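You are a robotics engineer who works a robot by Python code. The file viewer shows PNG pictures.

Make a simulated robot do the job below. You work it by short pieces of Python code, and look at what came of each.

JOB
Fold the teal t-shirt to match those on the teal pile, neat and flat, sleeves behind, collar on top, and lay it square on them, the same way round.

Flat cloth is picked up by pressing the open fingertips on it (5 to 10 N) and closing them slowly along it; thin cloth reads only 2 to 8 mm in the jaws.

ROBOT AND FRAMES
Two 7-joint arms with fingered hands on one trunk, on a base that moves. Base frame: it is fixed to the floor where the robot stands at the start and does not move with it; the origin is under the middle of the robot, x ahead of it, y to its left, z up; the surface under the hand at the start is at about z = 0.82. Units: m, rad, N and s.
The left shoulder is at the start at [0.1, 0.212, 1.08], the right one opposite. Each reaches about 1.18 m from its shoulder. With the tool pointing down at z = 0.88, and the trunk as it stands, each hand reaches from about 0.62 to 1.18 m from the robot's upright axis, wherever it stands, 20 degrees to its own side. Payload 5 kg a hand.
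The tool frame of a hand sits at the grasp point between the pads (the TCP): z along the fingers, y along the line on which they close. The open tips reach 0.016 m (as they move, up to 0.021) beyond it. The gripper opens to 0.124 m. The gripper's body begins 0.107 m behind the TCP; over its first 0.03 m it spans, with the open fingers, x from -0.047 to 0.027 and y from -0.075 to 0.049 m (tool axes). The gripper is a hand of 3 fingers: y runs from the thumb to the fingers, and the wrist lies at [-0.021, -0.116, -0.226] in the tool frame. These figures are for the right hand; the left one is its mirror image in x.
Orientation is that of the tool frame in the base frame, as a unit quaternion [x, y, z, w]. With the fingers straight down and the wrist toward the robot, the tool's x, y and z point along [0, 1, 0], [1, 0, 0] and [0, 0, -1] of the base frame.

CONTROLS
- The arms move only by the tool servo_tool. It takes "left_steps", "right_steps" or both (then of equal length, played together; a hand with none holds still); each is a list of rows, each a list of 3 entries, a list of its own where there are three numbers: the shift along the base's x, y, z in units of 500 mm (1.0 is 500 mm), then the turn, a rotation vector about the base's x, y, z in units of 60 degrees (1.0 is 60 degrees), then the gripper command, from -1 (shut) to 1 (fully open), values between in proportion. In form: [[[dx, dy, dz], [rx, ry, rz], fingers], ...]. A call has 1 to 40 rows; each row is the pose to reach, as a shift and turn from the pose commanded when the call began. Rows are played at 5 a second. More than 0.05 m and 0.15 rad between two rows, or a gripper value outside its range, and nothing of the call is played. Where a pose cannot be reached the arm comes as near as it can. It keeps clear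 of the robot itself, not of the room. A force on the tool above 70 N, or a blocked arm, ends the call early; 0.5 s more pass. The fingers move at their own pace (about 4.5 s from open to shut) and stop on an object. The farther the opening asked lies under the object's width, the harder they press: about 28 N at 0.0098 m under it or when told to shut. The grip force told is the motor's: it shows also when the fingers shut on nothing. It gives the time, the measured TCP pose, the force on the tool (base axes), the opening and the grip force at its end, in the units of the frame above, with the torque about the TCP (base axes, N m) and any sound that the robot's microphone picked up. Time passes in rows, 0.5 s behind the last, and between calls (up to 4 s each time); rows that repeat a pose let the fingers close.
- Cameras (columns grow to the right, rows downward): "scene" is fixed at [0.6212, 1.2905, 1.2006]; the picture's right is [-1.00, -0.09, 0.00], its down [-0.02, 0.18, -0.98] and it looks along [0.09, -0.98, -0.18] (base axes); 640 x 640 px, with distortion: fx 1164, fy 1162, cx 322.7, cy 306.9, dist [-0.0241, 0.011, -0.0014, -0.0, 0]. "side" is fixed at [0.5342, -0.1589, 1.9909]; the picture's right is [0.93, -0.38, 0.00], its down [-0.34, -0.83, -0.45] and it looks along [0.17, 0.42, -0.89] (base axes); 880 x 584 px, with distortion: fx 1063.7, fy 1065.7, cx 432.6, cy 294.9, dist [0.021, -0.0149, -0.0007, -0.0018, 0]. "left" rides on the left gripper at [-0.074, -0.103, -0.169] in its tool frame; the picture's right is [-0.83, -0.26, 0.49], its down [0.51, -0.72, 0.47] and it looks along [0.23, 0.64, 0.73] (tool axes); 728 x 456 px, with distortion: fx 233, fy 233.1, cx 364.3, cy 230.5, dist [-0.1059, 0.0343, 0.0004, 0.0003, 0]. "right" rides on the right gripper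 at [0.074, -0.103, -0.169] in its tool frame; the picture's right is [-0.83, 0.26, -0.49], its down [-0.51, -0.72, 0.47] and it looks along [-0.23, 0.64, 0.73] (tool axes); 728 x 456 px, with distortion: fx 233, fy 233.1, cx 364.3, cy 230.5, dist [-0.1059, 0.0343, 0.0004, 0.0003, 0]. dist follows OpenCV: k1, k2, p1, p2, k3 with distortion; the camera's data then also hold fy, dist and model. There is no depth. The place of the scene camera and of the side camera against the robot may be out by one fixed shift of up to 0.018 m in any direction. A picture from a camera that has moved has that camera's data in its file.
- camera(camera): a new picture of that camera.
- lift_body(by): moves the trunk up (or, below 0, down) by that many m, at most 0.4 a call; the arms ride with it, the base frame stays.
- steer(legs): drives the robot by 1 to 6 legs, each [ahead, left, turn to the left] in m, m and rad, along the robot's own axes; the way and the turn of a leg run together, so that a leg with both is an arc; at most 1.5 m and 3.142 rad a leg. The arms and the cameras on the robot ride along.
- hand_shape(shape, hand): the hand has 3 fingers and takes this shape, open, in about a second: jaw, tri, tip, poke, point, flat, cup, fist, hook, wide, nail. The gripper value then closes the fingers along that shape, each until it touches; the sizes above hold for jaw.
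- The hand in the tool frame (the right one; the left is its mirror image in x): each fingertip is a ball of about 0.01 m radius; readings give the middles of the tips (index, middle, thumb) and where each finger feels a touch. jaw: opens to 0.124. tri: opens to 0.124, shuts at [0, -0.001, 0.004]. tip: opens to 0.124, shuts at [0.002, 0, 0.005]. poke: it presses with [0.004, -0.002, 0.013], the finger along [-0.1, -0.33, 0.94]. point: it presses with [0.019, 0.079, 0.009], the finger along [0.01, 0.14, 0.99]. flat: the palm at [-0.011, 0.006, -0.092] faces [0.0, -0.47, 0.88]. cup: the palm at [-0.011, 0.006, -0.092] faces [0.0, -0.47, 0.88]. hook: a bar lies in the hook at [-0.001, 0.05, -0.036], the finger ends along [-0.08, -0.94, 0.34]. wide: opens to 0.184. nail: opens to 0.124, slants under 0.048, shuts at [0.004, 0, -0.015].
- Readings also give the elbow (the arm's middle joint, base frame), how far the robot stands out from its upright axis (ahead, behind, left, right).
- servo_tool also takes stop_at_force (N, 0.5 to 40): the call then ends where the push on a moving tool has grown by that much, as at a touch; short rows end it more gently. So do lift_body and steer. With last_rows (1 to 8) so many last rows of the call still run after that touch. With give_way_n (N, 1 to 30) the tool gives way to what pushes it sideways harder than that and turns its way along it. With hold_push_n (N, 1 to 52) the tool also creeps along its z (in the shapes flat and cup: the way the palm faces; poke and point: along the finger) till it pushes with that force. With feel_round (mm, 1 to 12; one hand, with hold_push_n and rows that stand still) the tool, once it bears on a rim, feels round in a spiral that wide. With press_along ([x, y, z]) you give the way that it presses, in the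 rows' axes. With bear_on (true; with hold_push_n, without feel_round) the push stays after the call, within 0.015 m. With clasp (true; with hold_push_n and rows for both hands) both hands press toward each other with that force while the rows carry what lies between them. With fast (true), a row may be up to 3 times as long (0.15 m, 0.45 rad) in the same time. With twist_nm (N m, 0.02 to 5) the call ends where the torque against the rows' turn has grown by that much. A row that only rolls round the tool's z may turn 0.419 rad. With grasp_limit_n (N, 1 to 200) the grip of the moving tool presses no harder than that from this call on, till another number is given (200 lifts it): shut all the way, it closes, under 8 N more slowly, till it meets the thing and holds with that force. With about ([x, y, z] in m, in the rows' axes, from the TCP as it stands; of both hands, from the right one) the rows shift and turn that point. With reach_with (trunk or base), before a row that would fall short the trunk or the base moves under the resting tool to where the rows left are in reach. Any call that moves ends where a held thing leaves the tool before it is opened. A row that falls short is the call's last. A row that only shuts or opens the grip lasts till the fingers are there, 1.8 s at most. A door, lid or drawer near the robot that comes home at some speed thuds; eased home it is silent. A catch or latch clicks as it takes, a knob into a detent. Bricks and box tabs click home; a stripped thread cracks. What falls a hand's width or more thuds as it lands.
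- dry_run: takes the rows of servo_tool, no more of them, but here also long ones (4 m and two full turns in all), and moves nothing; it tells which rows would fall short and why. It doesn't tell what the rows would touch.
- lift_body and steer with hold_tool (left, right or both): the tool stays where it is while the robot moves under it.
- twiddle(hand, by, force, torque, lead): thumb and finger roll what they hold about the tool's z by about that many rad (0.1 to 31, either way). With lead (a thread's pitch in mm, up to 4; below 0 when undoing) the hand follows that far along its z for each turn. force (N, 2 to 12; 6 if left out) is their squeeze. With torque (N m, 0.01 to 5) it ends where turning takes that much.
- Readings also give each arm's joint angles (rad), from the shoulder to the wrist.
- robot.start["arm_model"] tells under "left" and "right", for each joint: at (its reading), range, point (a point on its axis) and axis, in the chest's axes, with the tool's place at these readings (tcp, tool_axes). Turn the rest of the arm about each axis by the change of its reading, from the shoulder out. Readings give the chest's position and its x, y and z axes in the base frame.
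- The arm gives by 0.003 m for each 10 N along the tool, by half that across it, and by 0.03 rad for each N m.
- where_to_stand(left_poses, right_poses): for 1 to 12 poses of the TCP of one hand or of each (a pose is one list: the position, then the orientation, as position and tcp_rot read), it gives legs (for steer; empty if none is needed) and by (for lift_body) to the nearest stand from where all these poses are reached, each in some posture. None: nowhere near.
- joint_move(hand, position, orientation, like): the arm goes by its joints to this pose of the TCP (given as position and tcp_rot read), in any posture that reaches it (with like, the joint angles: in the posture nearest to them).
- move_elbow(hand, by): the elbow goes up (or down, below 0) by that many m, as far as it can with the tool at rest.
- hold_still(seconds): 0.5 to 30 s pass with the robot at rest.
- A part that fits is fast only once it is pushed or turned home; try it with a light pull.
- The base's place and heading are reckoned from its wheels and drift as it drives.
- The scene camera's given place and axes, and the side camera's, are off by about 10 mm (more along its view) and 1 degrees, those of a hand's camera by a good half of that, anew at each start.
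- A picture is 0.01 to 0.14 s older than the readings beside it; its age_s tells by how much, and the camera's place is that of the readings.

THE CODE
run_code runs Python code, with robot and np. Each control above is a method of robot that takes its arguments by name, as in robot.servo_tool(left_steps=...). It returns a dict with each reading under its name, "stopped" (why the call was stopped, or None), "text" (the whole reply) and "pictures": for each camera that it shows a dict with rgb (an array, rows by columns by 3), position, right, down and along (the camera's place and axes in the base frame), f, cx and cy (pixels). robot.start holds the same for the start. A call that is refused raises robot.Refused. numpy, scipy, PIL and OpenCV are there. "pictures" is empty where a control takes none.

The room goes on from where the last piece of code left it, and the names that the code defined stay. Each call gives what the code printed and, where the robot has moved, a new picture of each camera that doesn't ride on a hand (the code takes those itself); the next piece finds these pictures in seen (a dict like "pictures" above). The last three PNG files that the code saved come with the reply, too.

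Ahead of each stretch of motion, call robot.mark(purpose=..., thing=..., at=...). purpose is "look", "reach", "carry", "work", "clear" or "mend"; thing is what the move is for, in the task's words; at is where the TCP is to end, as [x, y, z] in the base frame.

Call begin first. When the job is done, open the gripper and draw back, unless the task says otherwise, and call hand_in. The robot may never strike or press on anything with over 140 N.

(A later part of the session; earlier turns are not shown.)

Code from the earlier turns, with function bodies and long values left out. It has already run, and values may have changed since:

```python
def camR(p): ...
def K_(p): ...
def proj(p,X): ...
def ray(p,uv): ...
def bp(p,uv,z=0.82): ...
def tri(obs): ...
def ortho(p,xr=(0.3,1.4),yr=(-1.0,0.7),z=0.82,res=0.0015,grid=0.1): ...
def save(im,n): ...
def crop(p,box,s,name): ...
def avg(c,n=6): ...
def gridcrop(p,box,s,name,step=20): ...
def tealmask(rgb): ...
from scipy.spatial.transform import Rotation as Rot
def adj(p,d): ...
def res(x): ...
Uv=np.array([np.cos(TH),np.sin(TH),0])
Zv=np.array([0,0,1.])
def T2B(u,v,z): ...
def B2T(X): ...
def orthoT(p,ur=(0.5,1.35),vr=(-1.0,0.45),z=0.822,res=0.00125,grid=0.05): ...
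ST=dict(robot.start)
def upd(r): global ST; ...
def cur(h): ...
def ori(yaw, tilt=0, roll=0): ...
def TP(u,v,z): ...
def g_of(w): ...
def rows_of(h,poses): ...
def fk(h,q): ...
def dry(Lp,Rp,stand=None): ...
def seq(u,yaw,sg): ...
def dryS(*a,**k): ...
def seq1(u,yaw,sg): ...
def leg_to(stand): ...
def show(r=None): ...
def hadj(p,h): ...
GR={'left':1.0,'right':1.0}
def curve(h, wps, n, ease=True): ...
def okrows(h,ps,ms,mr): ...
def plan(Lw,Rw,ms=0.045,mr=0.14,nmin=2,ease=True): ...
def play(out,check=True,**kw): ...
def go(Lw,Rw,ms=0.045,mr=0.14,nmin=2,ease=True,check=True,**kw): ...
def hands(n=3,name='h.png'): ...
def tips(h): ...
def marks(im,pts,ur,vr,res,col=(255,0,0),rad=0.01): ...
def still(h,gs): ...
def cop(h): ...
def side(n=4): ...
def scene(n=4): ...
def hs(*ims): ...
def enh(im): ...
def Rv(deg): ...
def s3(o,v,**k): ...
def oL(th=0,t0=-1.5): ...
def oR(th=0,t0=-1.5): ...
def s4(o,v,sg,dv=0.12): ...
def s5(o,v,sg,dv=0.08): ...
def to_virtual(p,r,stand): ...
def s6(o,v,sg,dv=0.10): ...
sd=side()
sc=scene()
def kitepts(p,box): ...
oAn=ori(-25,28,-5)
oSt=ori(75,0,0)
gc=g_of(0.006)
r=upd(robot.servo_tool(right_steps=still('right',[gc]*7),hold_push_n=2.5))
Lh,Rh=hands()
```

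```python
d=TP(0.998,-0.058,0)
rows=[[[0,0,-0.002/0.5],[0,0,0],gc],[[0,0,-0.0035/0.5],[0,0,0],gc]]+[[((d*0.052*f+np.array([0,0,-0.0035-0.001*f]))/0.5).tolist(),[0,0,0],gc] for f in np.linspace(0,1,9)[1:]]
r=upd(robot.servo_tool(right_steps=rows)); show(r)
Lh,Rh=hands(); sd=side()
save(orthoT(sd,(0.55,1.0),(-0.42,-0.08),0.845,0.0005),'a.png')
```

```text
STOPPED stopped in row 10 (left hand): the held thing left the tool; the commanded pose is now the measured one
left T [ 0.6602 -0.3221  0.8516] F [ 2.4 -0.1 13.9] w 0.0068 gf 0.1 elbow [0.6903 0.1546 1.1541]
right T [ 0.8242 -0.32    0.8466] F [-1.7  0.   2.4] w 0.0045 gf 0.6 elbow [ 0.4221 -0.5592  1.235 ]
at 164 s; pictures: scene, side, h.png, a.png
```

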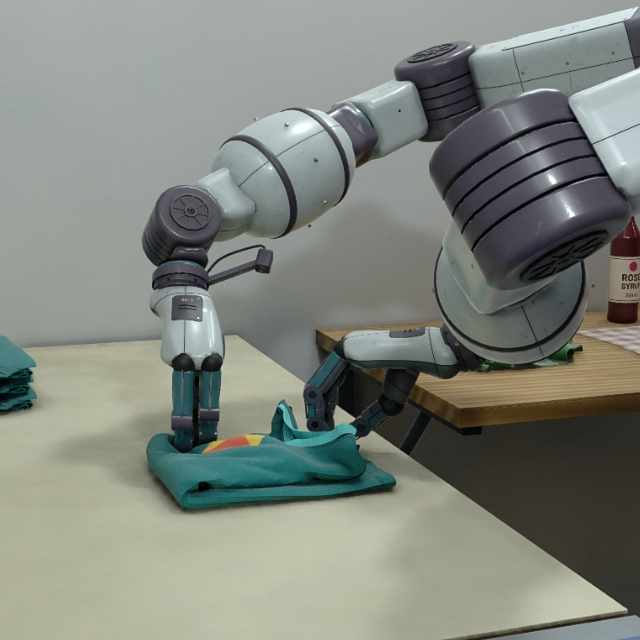

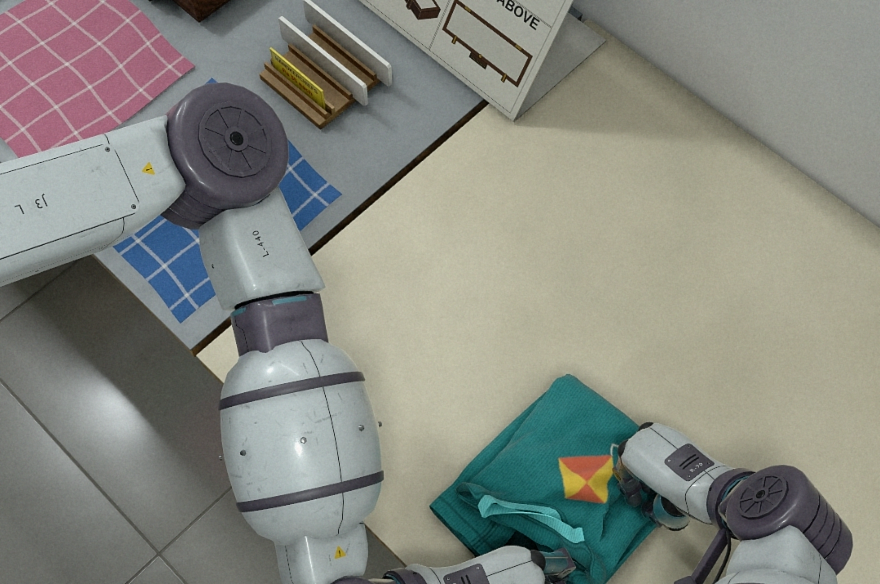

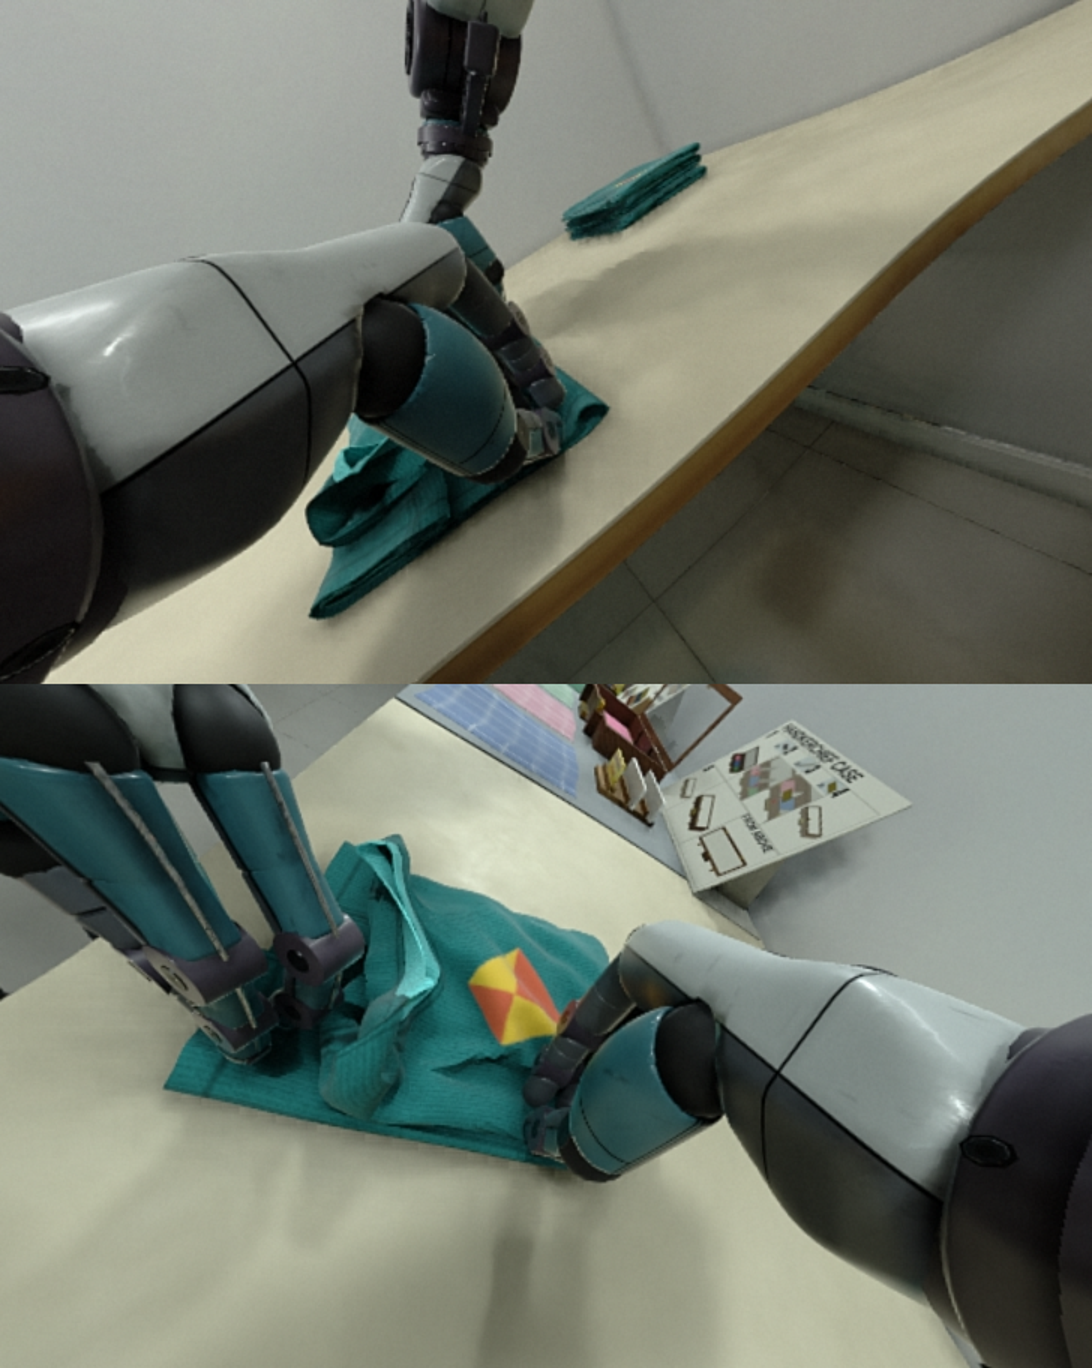

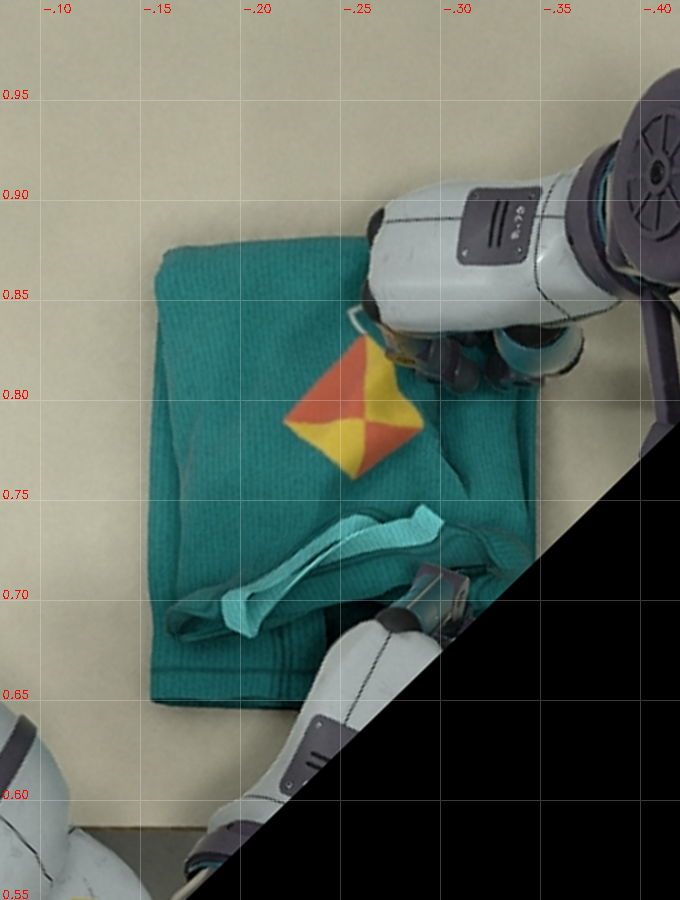

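```python
robot.mark(purpose='work',thing='teal t-shirt',at=TP(0.745,-0.2,0.85).tolist())
oL2=lambda th=0,t0=1.0: Rv(th)*ori(-2,t0,-11)
oR2=lambda th=0,t0=1.0: Rv(th)*ori(2,t0,11)
r=go([(0.25,TP(0.645,-0.305,0.905),oAn,gc),(0.55,TP(0.72,-0.225,0.935),oL2(12),gc),(0.8,TP(0.79,-0.2,0.905),oL2(2),gc),(1,TP(0.797,-0.2,0.856),oL2(),gc)],
     [(0.25,TP(0.824,-0.322,0.885),ori(65,0,2),gc),(0.55,TP(0.815,-0.335,0.90),ori(32,0,7),gc),(0.8,TP(0.80,-0.322,0.885),oR2(),gc),(1,TP(0.797,-0.318,0.851),oR2(),gc)],ms=0.035)
if r is not None:
    r=upd(robot.servo_tool(left_steps=still('left',[gc]*6),right_steps=still('right',[gc]*6),hold_push_n=4,bear_on=True)); show(r); print(cop('left'),cop('right'))
    Lh,Rh=hands()
```

```text
rows 18
left T [ 0.797  -0.1998  0.8532] F [-0.2  1.3  7.5] w 0.005 gf 0.1 elbow [0.6942 0.2956 1.18  ]
right T [ 0.7976 -0.3183  0.851 ] F [0.6 0.1 2. ] w 0.0052 gf 0.0 elbow [ 0.3639 -0.6077  1.2818]
left T [ 0.7971 -0.1994  0.8536] F [-0.6 -0.1  4.4] w 0.0068 gf 0.2 elbow [0.6946 0.2967 1.1801]
right T [ 0.7973 -0.3184  0.8483] F [ 0.2 -0.1  2.6] w 0.0095 gf 0.1 elbow [ 0.3638 -0.6075  1.2799]
[-0.0094  0.0008] [-0.018   0.0031]
at 170 s; pictures: scene, side, h.png
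```

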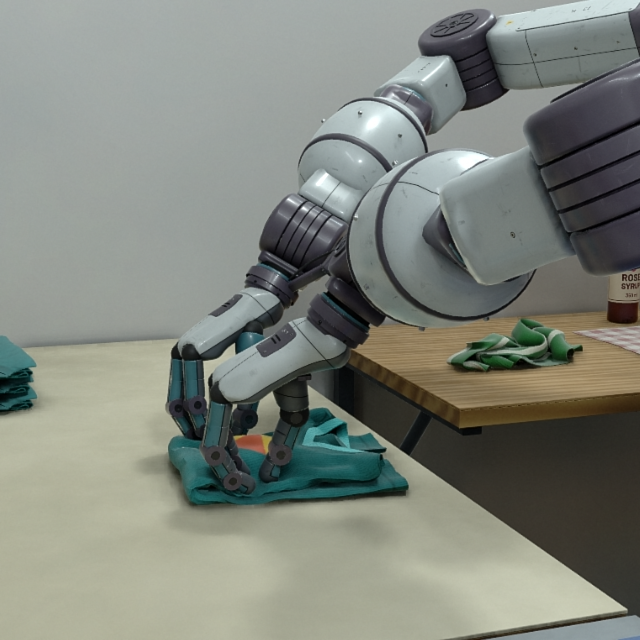

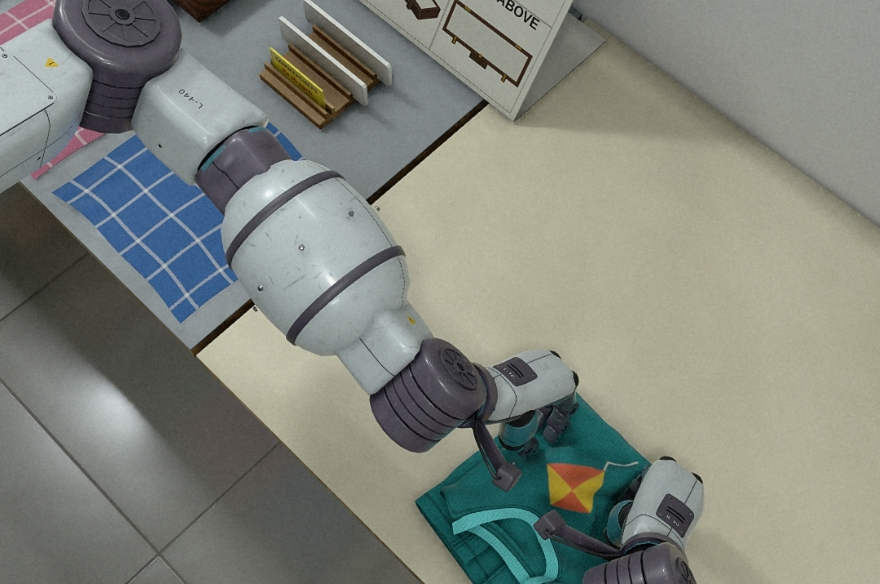

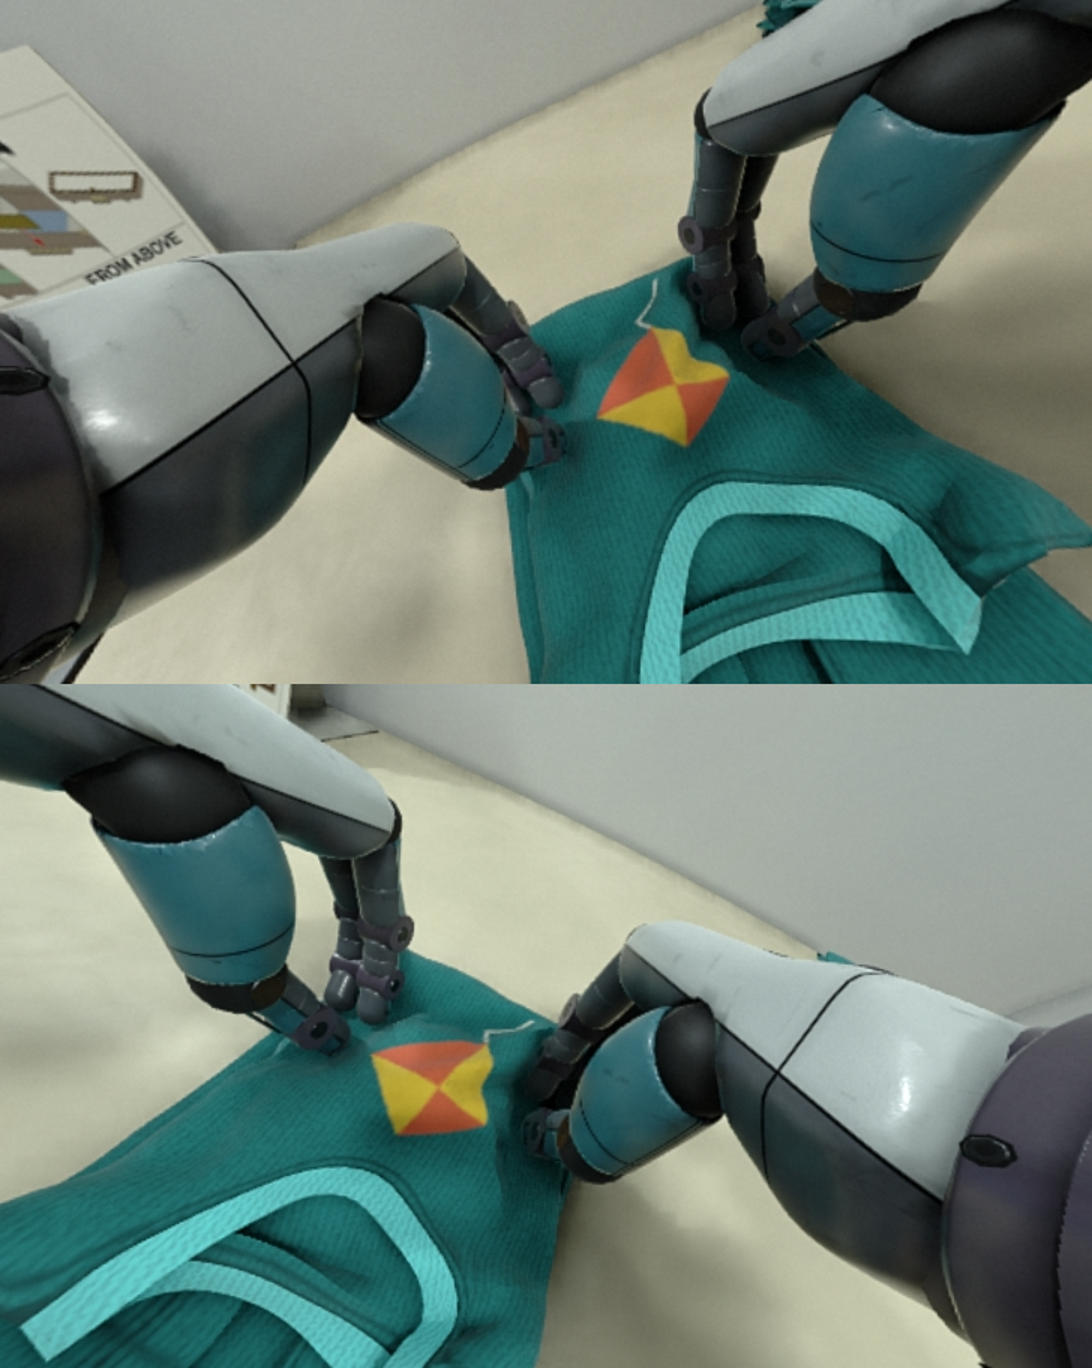

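```python
sd=side(); sc=scene()
ur,vr=(0.57,0.93),(-0.39,-0.11)
save(hs(orthoT(Lh,ur,vr,0.845,0.0006),orthoT(Rh,ur,vr,0.845,0.0006),orthoT(sd,ur,vr,0.845,0.0006)),'a.png'); crop(sc,(140,380,440,530),4,'b.png')
```

```text
at 170 s; pictures: a.png, b.png
```

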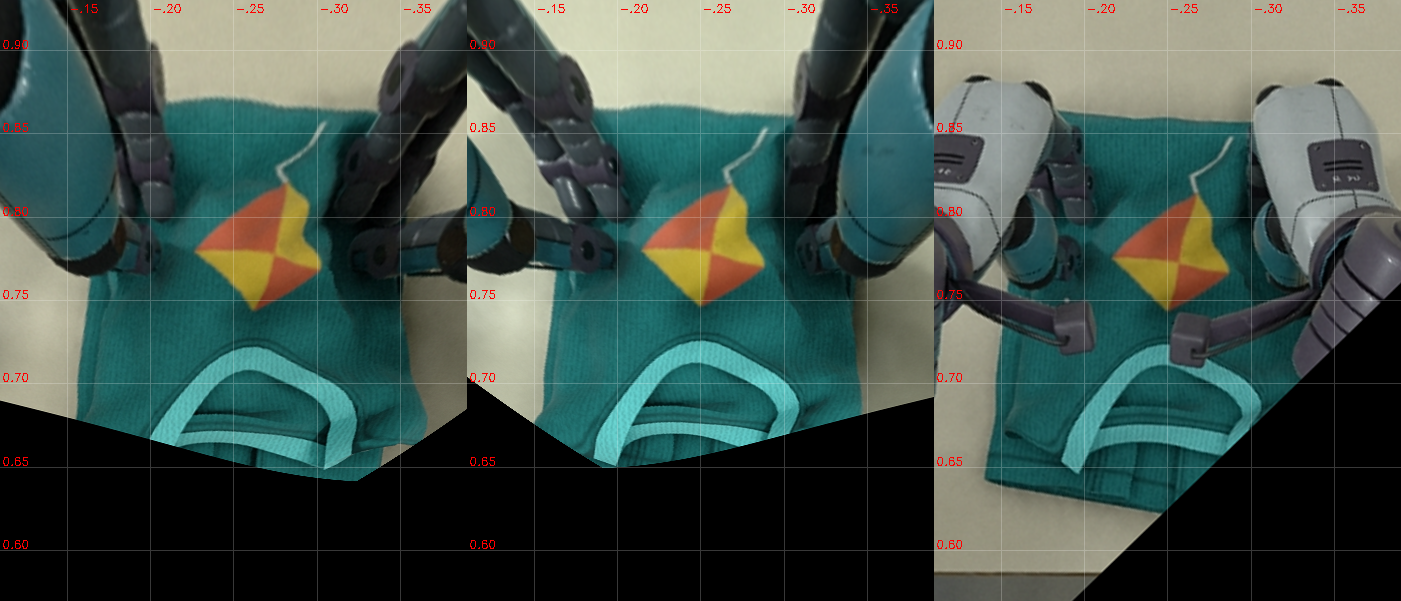

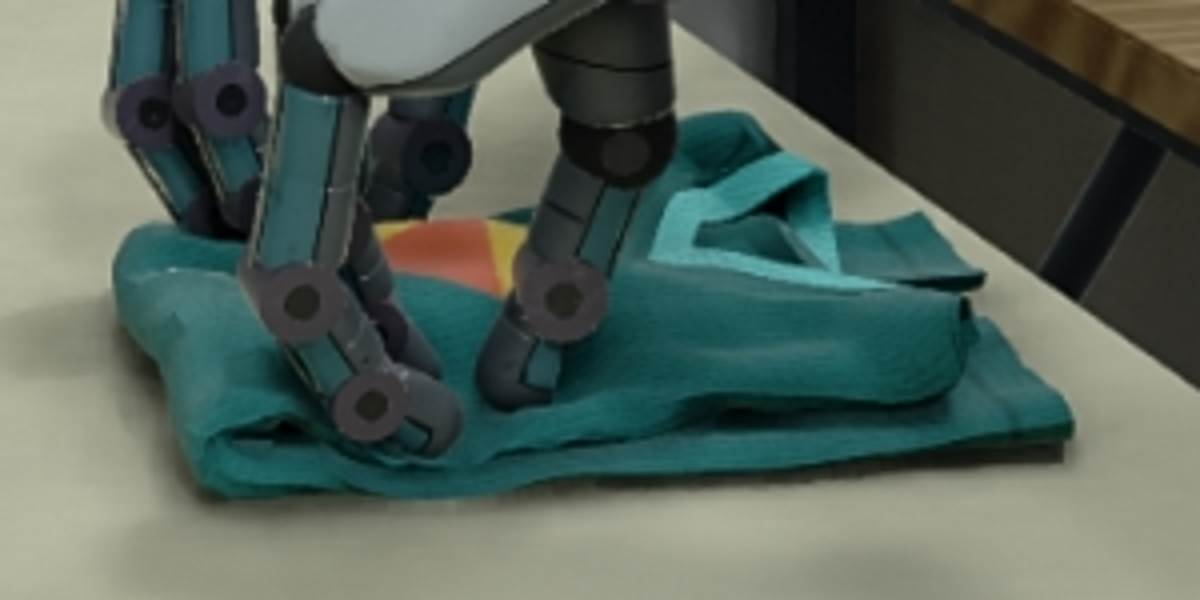

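```python
fs=list(np.linspace(0,1,17)[1:])+[1,1]
def sw(rv): return [[(Uv*(-0.057*f)/0.5).tolist(),(rv*min(1,f*3)).tolist(),g_of(0.008+0.114*f)] for f in fs]
rv=Rv(-1.0).as_rotvec()/np.radians(60)
r=upd(robot.servo_tool(left_steps=sw(rv),right_steps=sw(rv),hold_push_n=3)); GR['left']=GR['right']=g_of(0.122); show(r); print(cop('left'),cop('right'))
Lh,Rh=hands(); sd=side(); sc=scene()
ur,vr=(0.57,0.93),(-0.39,-0.11)
save(hs(orthoT(Lh,ur,vr,0.845,0.0006),orthoT(Rh,ur,vr,0.845,0.0006),orthoT(sd,ur,vr,0.845,0.0006)),'a.png'); crop(sc,(140,380,440,530),4,'b.png')
```

```text
left T [ 0.7398 -0.1986  0.8534] F [1.2 0.2 2.5] w 0.1177 gf 0.0 elbow [0.6888 0.2959 1.164 ]
right T [ 0.7412 -0.318   0.8478] F [0.2 0.6 1.3] w 0.1166 gf 0.2 elbow [ 0.3198 -0.6294  1.2731]
[-0.0075  0.0736] [-0.0836  0.0506]
at 178 s; pictures: scene, side, h.png, a.png, b.png
```

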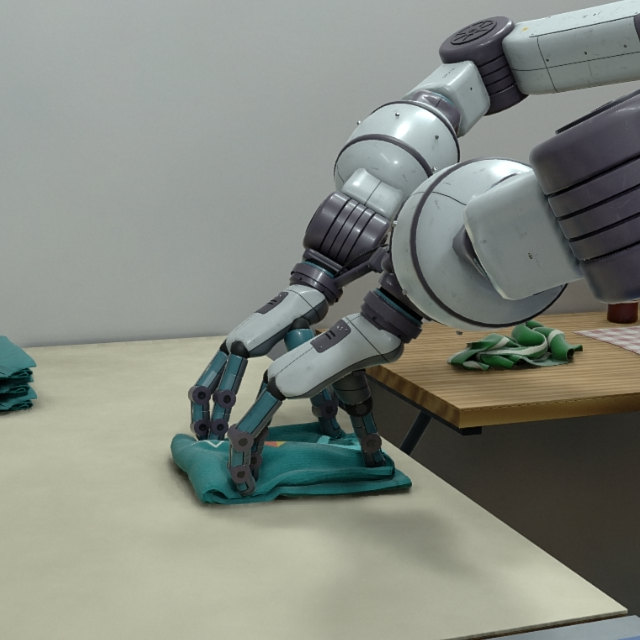

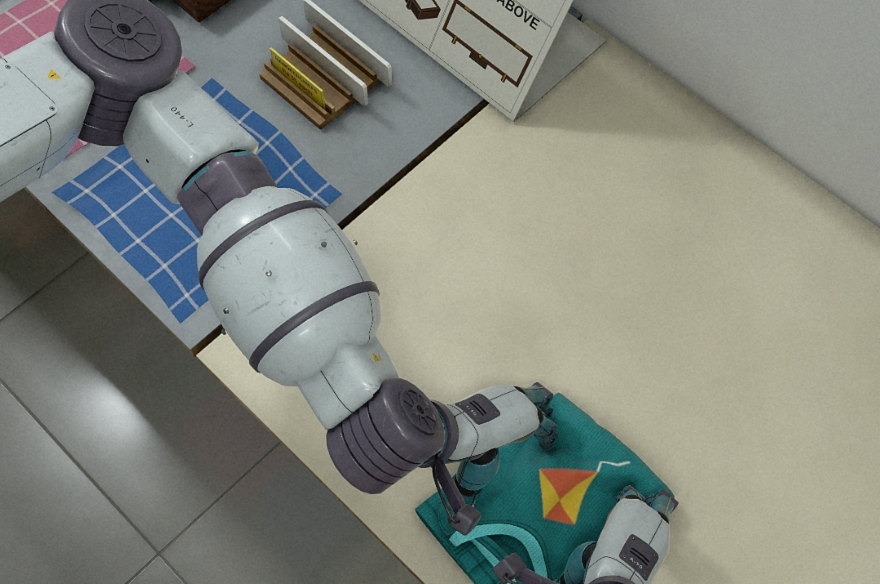

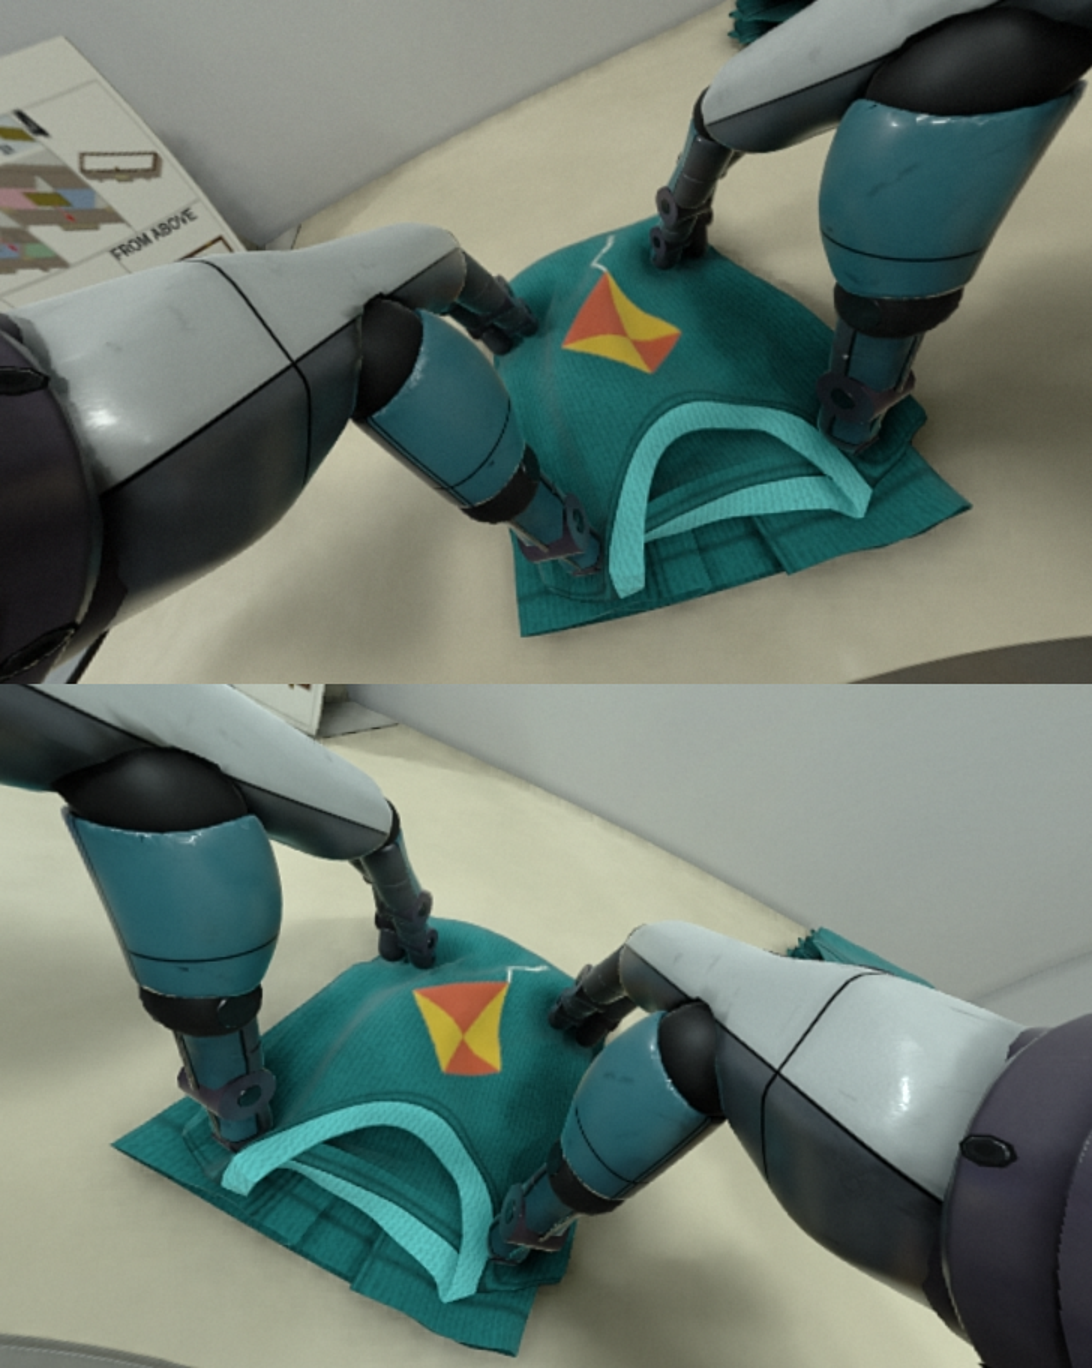

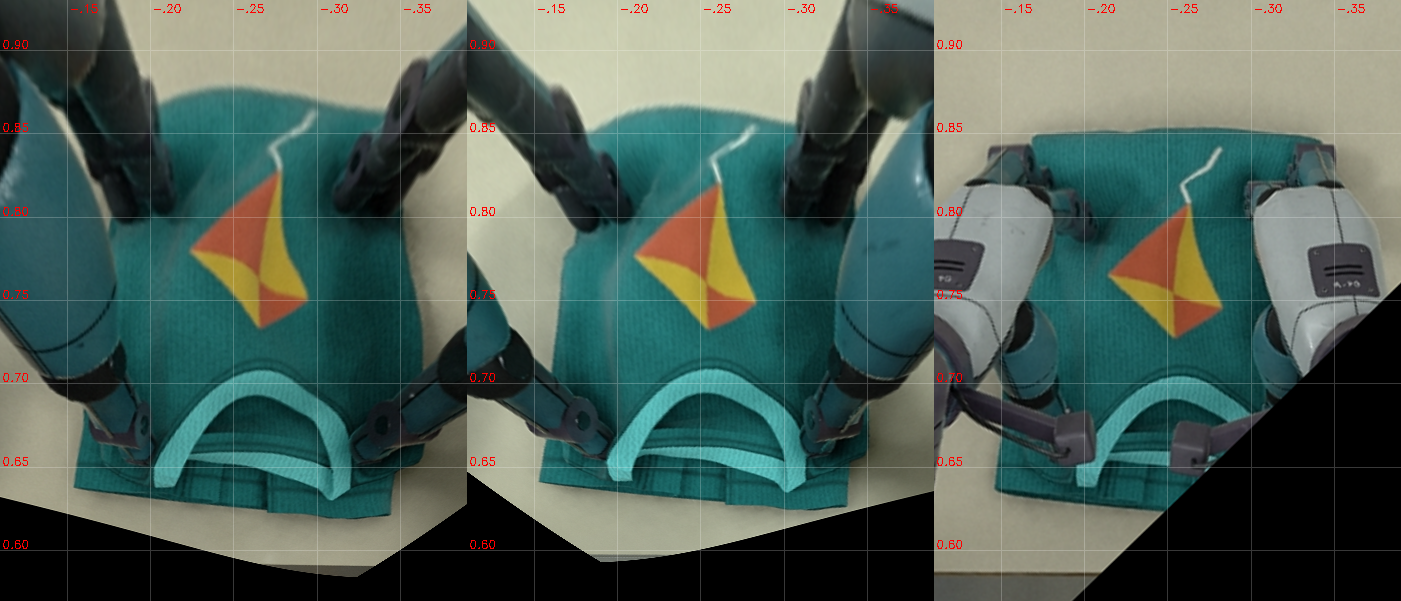

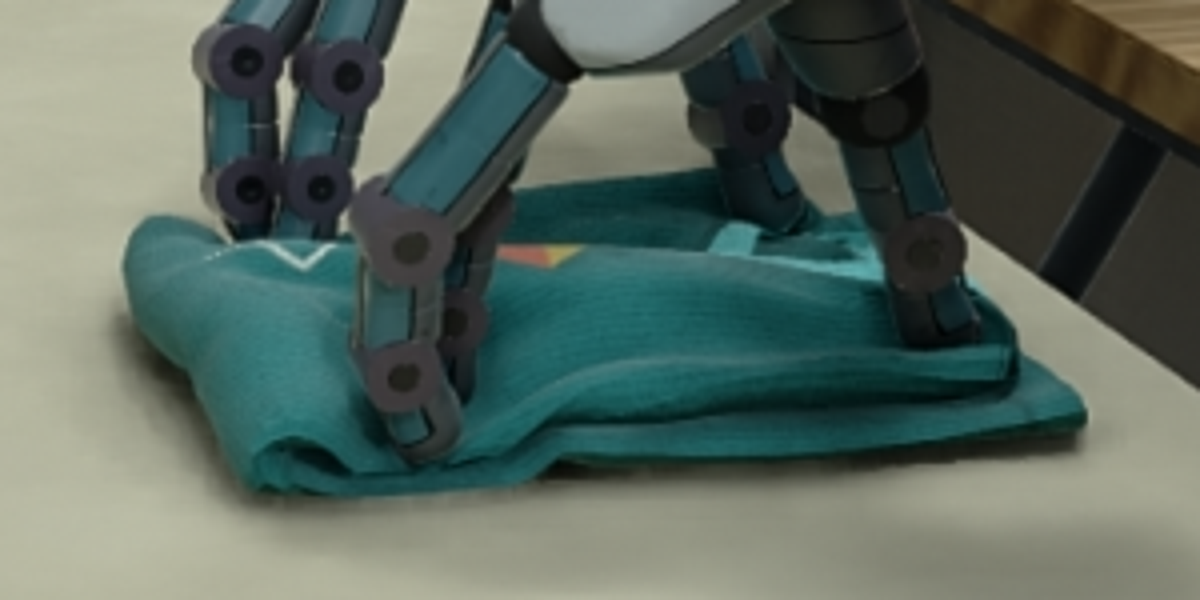

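```python
def gL(th,yaw=0): return ori(yaw-0,th,0)
def gR(th,yaw=0): return ori(yaw+26,th,0)
for dv in (0.12,0.17):
    a,b=-0.187+dv,-0.318+dv
    Lq=[(TP(0.637,-0.199+dv,0.853),oL2(),1),(TP(0.60,a,0.90),oL2(15),0),(TP(0.53,a,0.86),gL(45),0),(TP(0.53,a,0.81),gL(60),0),(TP(0.572,a,0.81),gL(60),0),(TP(0.572,a,0.835),gL(60),0),(TP(0.66,a,0.95),gL(50),0),(TP(0.78,a,1.09),gL(40),0)]
    Rq=[(TP(0.638,-0.318+dv,0.848),oR2(),1),(TP(0.60,b,0.90),oR2(15),0),(TP(0.53,b-0.015,0.86),gR(45),0),(TP(0.535,b-0.018,0.81),gR(60),0),(TP(0.572,b,0.81),gR(60),0),(TP(0.572,b,0.835),gR(60),0),(TP(0.66,b,0.95),gR(50),0),(TP(0.78,b,1.09),gR(40),0)]
    print(dv,'here',dryS(Lq,Rq))
    print(dv,'back',dryS(Lq,Rq,(0.04,0.02,-17)))
PY=-84; ax=TP(np.cos(np.radians(PY)),np.sin(np.radians(PY)),0); lat=np.cross(Zv,ax); PN=TP(1.06,-0.595,0)
def layposes(sep=0.066):
    W=[(0.12,1.13,38),(0.235,1.10,40),(0.14,1.0,46),(0.035,0.905,55),(-0.04,0.91,55)]
    return [(PN+ax*s+lat*sep+Zv*z,gL(th,PY),-1) for s,z,th in W],[(PN+ax*s-lat*sep+Zv*z,gR(th,PY),-1) for s,z,th in W]
Lq,Rq=layposes()
for stand in [(0.27,-0.10,-55),(0.24,-0.08,-55),(0.27,-0.10,-48),(0.30,-0.10,-52),(0.27,-0.13,-62)]:
    print(stand,dryS(Lq,Rq,stand))
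```

```text
0.12 here every row is in reach
0.12 back every row is in reach
0.17 here left hand would fall short: row 2, 3 (row 2: joint 4 at its end (1 is at the shoulder); short by 0.01 m and 0.035 rad; another posture of the arm reaches the last pose; with reach_with the robot looks for a place from which the rows are in reach)
0.17 back every row is in reach
(0.27, -0.1, -55) every row is in reach
(0.24, -0.08, -55) left hand would fall short: row 2 (row 2: the arm is stretched; short by 0.008 m and 0.0 rad; another posture of the arm reaches the last pose; with reach_with the robot looks for a place from which the rows are in reach)
(0.27, -0.1, -48) every row is in reach
(0.3, -0.1, -52) every row is in reach
(0.27, -0.13, -62) every row is in reach
at 178 s; pictures: scene, side
```

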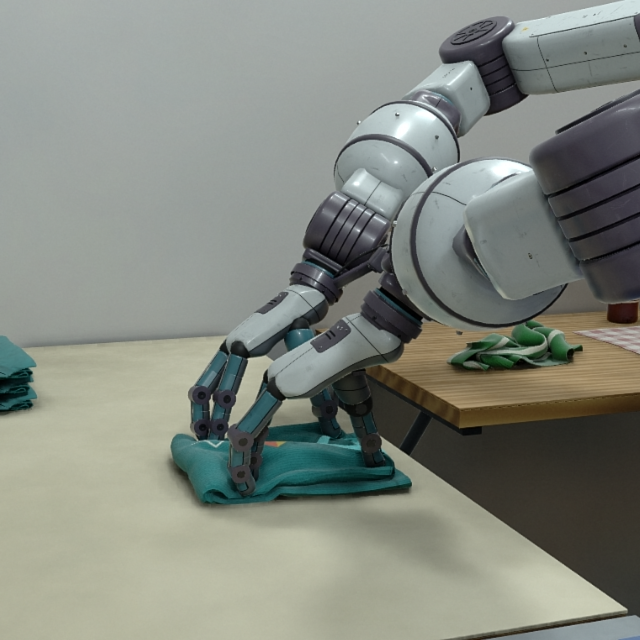

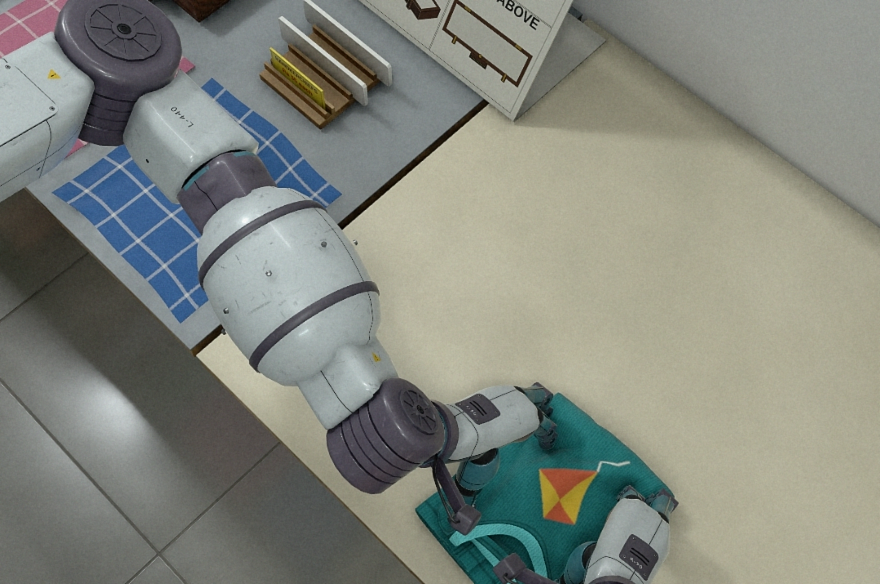

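```python
robot.mark(purpose='carry',thing='teal t-shirt',at=TP(0.64,0.04,0.853).tolist())
r=upd(robot.servo_tool(left_steps=still('left',[GR['left']]*3),right_steps=still('right',[GR['right']]*3),hold_push_n=5)); show(r)
x,y,hd=ST['robot x, y, heading']; d=Rot.from_euler('z',-hd).apply(TP(-0.100,0.24,0))
r=upd(robot.steer(legs=[[float(d[0]),float(d[1]),0.0]])); show(r); print(r['robot x, y, heading'],r['clock'])
Lh,Rh=hands(); sd=side(); sc=scene()
save(orthoT(sd,(0.48,0.85),(-0.25,0.18),0.84,0.0005),'a.png')
```

```text
left T [ 0.7395 -0.1986  0.8533] F [0.8 0.4 3.5] w 0.1148 gf 0.1 elbow [0.6878 0.2965 1.163 ]
right T [ 0.7411 -0.3181  0.8469] F [0.5 0.3 4. ] w 0.1159 gf 0.0 elbow [ 0.3189 -0.6289  1.2709]
left T [0.6425 0.0391 0.8526] F [0.  0.3 1.8] w 0.1156 gf 0.1 elbow [0.5921 0.5346 1.163 ]
right T [ 0.6441 -0.0799  0.8471] F [ 0.  -0.4  3.9] w 0.1163 gf 0.0 elbow [ 0.2218 -0.3912  1.27  ]
[-0.0652, 0.2523, 0.135] 189.3
at 193 s; pictures: scene, side, h.png, a.png
```

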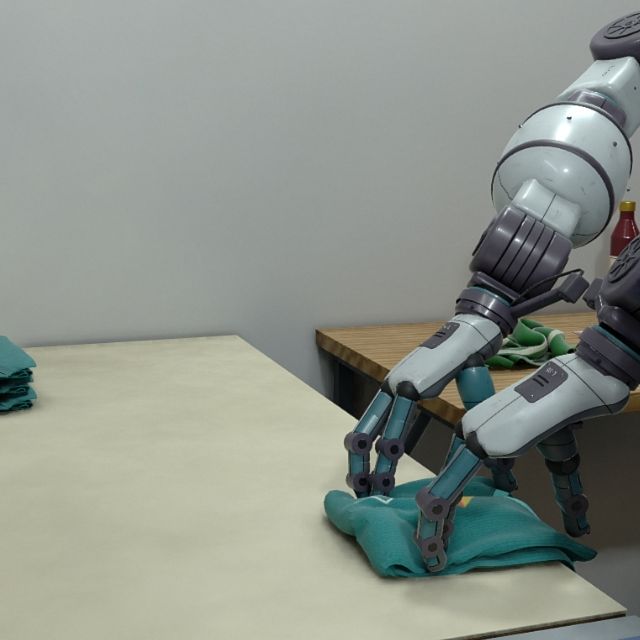

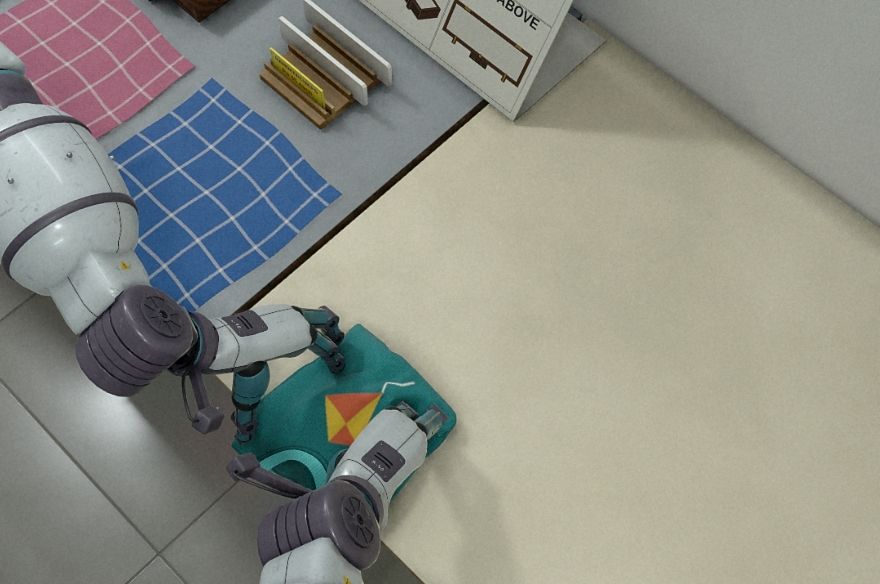

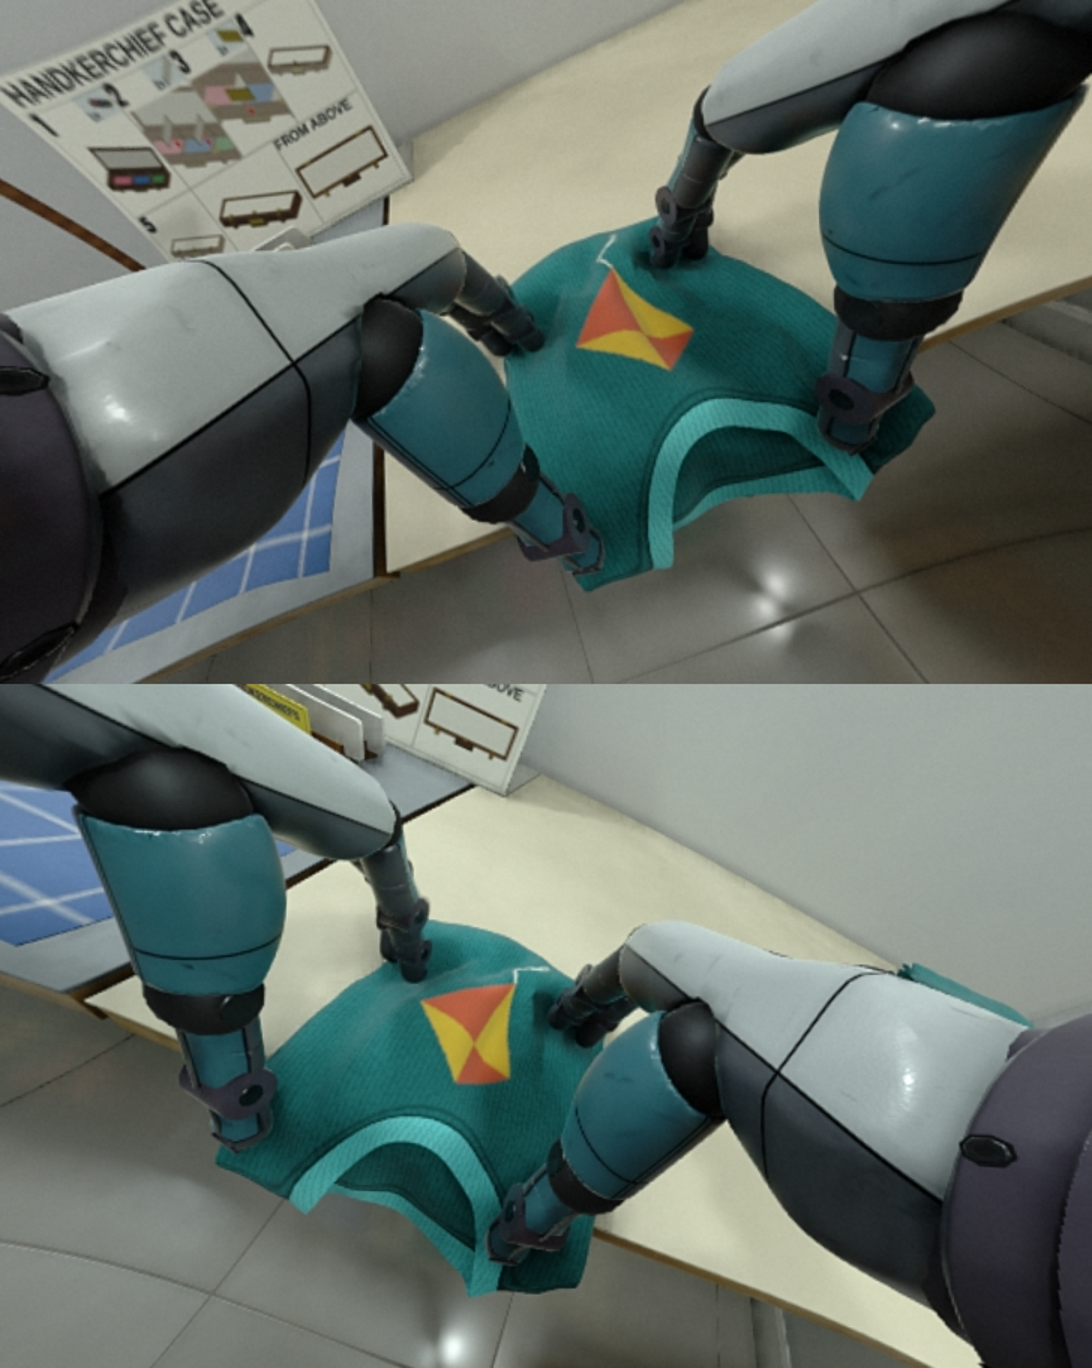

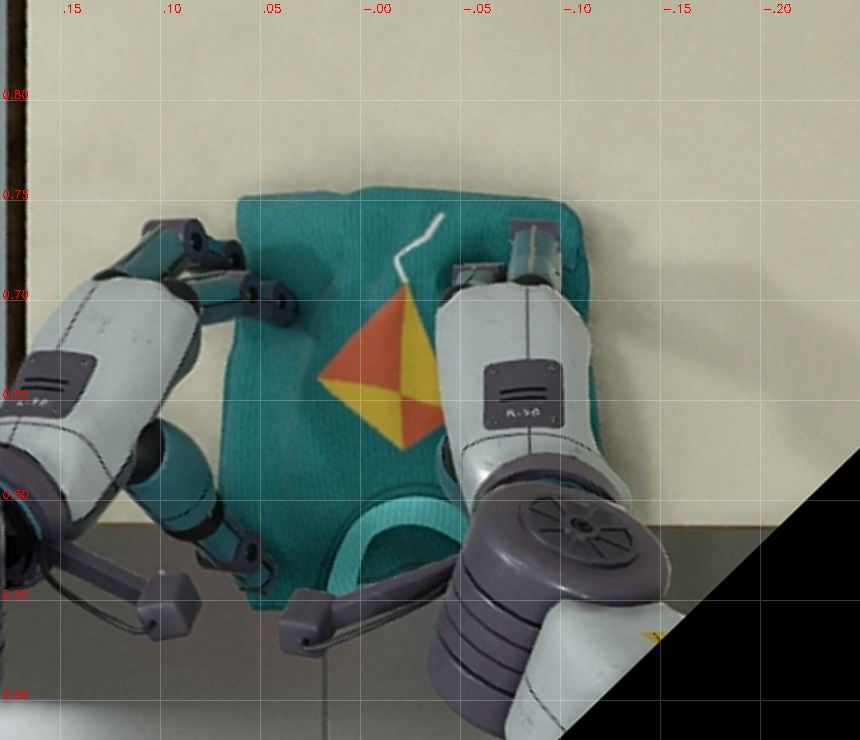

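```python
import inspect
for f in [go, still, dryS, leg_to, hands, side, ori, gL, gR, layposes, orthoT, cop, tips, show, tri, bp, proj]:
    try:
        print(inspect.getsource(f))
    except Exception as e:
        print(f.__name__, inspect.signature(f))
Lh,Rh=hands()
S=side()
print(type(S), GR)
```

```text
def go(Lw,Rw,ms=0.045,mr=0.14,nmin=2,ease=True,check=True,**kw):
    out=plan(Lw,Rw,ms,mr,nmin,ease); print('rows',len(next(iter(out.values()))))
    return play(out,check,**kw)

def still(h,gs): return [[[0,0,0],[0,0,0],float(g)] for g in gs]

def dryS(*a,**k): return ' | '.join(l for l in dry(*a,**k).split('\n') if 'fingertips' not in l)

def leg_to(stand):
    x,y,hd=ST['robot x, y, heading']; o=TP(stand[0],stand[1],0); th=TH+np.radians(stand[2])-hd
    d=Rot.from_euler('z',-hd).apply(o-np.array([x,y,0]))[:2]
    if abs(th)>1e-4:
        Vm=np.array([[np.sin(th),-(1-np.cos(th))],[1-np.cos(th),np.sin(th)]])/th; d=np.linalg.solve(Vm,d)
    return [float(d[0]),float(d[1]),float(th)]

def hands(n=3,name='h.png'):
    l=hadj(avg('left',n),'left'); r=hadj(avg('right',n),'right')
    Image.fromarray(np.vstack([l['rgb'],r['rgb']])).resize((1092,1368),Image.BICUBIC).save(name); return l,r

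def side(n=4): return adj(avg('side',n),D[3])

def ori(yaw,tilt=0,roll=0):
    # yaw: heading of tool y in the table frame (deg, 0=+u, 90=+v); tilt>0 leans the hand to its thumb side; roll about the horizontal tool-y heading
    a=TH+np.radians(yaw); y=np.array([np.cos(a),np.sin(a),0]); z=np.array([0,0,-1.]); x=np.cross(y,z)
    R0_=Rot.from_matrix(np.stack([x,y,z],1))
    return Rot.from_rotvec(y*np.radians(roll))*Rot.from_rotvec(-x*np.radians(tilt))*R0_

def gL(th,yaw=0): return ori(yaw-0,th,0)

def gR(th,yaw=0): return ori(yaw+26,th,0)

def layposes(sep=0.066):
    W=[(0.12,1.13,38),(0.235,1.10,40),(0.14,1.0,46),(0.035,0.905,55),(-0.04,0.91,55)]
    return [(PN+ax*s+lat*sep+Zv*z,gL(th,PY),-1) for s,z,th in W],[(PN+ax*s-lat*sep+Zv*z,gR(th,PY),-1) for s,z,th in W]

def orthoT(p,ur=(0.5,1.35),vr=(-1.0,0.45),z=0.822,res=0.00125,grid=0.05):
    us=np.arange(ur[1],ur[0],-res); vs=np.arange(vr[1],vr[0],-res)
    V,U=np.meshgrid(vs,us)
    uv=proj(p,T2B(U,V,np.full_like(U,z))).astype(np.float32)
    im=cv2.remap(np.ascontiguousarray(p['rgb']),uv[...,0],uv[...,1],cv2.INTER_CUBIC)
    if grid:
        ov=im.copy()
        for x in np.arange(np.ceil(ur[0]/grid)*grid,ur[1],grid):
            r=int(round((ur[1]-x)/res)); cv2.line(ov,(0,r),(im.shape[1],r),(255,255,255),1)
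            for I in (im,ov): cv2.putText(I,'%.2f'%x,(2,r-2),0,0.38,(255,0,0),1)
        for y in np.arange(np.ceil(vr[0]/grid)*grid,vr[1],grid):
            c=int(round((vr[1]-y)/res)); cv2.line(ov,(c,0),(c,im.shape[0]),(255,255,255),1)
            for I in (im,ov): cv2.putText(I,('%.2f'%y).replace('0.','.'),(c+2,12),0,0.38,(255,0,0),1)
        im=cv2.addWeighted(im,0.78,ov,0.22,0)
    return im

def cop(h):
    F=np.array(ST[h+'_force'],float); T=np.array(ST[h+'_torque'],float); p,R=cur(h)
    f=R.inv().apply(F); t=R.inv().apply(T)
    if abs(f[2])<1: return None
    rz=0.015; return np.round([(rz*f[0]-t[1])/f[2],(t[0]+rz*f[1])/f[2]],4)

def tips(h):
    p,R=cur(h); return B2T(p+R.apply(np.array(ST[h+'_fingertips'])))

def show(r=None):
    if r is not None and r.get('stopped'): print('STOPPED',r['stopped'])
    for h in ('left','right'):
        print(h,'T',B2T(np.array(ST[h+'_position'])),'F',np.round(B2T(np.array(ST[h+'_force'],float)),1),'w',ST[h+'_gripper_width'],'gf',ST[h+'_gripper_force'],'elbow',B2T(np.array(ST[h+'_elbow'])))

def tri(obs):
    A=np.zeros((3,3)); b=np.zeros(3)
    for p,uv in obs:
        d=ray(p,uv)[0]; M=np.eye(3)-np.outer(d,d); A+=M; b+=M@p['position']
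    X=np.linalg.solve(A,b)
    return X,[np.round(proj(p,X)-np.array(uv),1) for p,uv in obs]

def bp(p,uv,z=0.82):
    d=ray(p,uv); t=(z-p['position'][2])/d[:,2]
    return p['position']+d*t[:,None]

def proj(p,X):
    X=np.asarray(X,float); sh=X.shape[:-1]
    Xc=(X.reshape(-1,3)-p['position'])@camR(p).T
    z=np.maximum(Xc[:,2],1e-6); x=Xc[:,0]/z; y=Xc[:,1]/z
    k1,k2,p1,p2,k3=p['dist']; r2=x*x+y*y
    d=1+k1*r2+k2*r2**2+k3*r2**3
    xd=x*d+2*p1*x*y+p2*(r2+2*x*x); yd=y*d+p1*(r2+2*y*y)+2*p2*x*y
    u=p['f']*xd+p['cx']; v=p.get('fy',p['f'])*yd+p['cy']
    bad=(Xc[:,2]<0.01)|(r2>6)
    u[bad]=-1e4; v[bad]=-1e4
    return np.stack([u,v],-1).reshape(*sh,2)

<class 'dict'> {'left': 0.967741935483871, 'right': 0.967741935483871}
at 193 s; pictures: h.png
```

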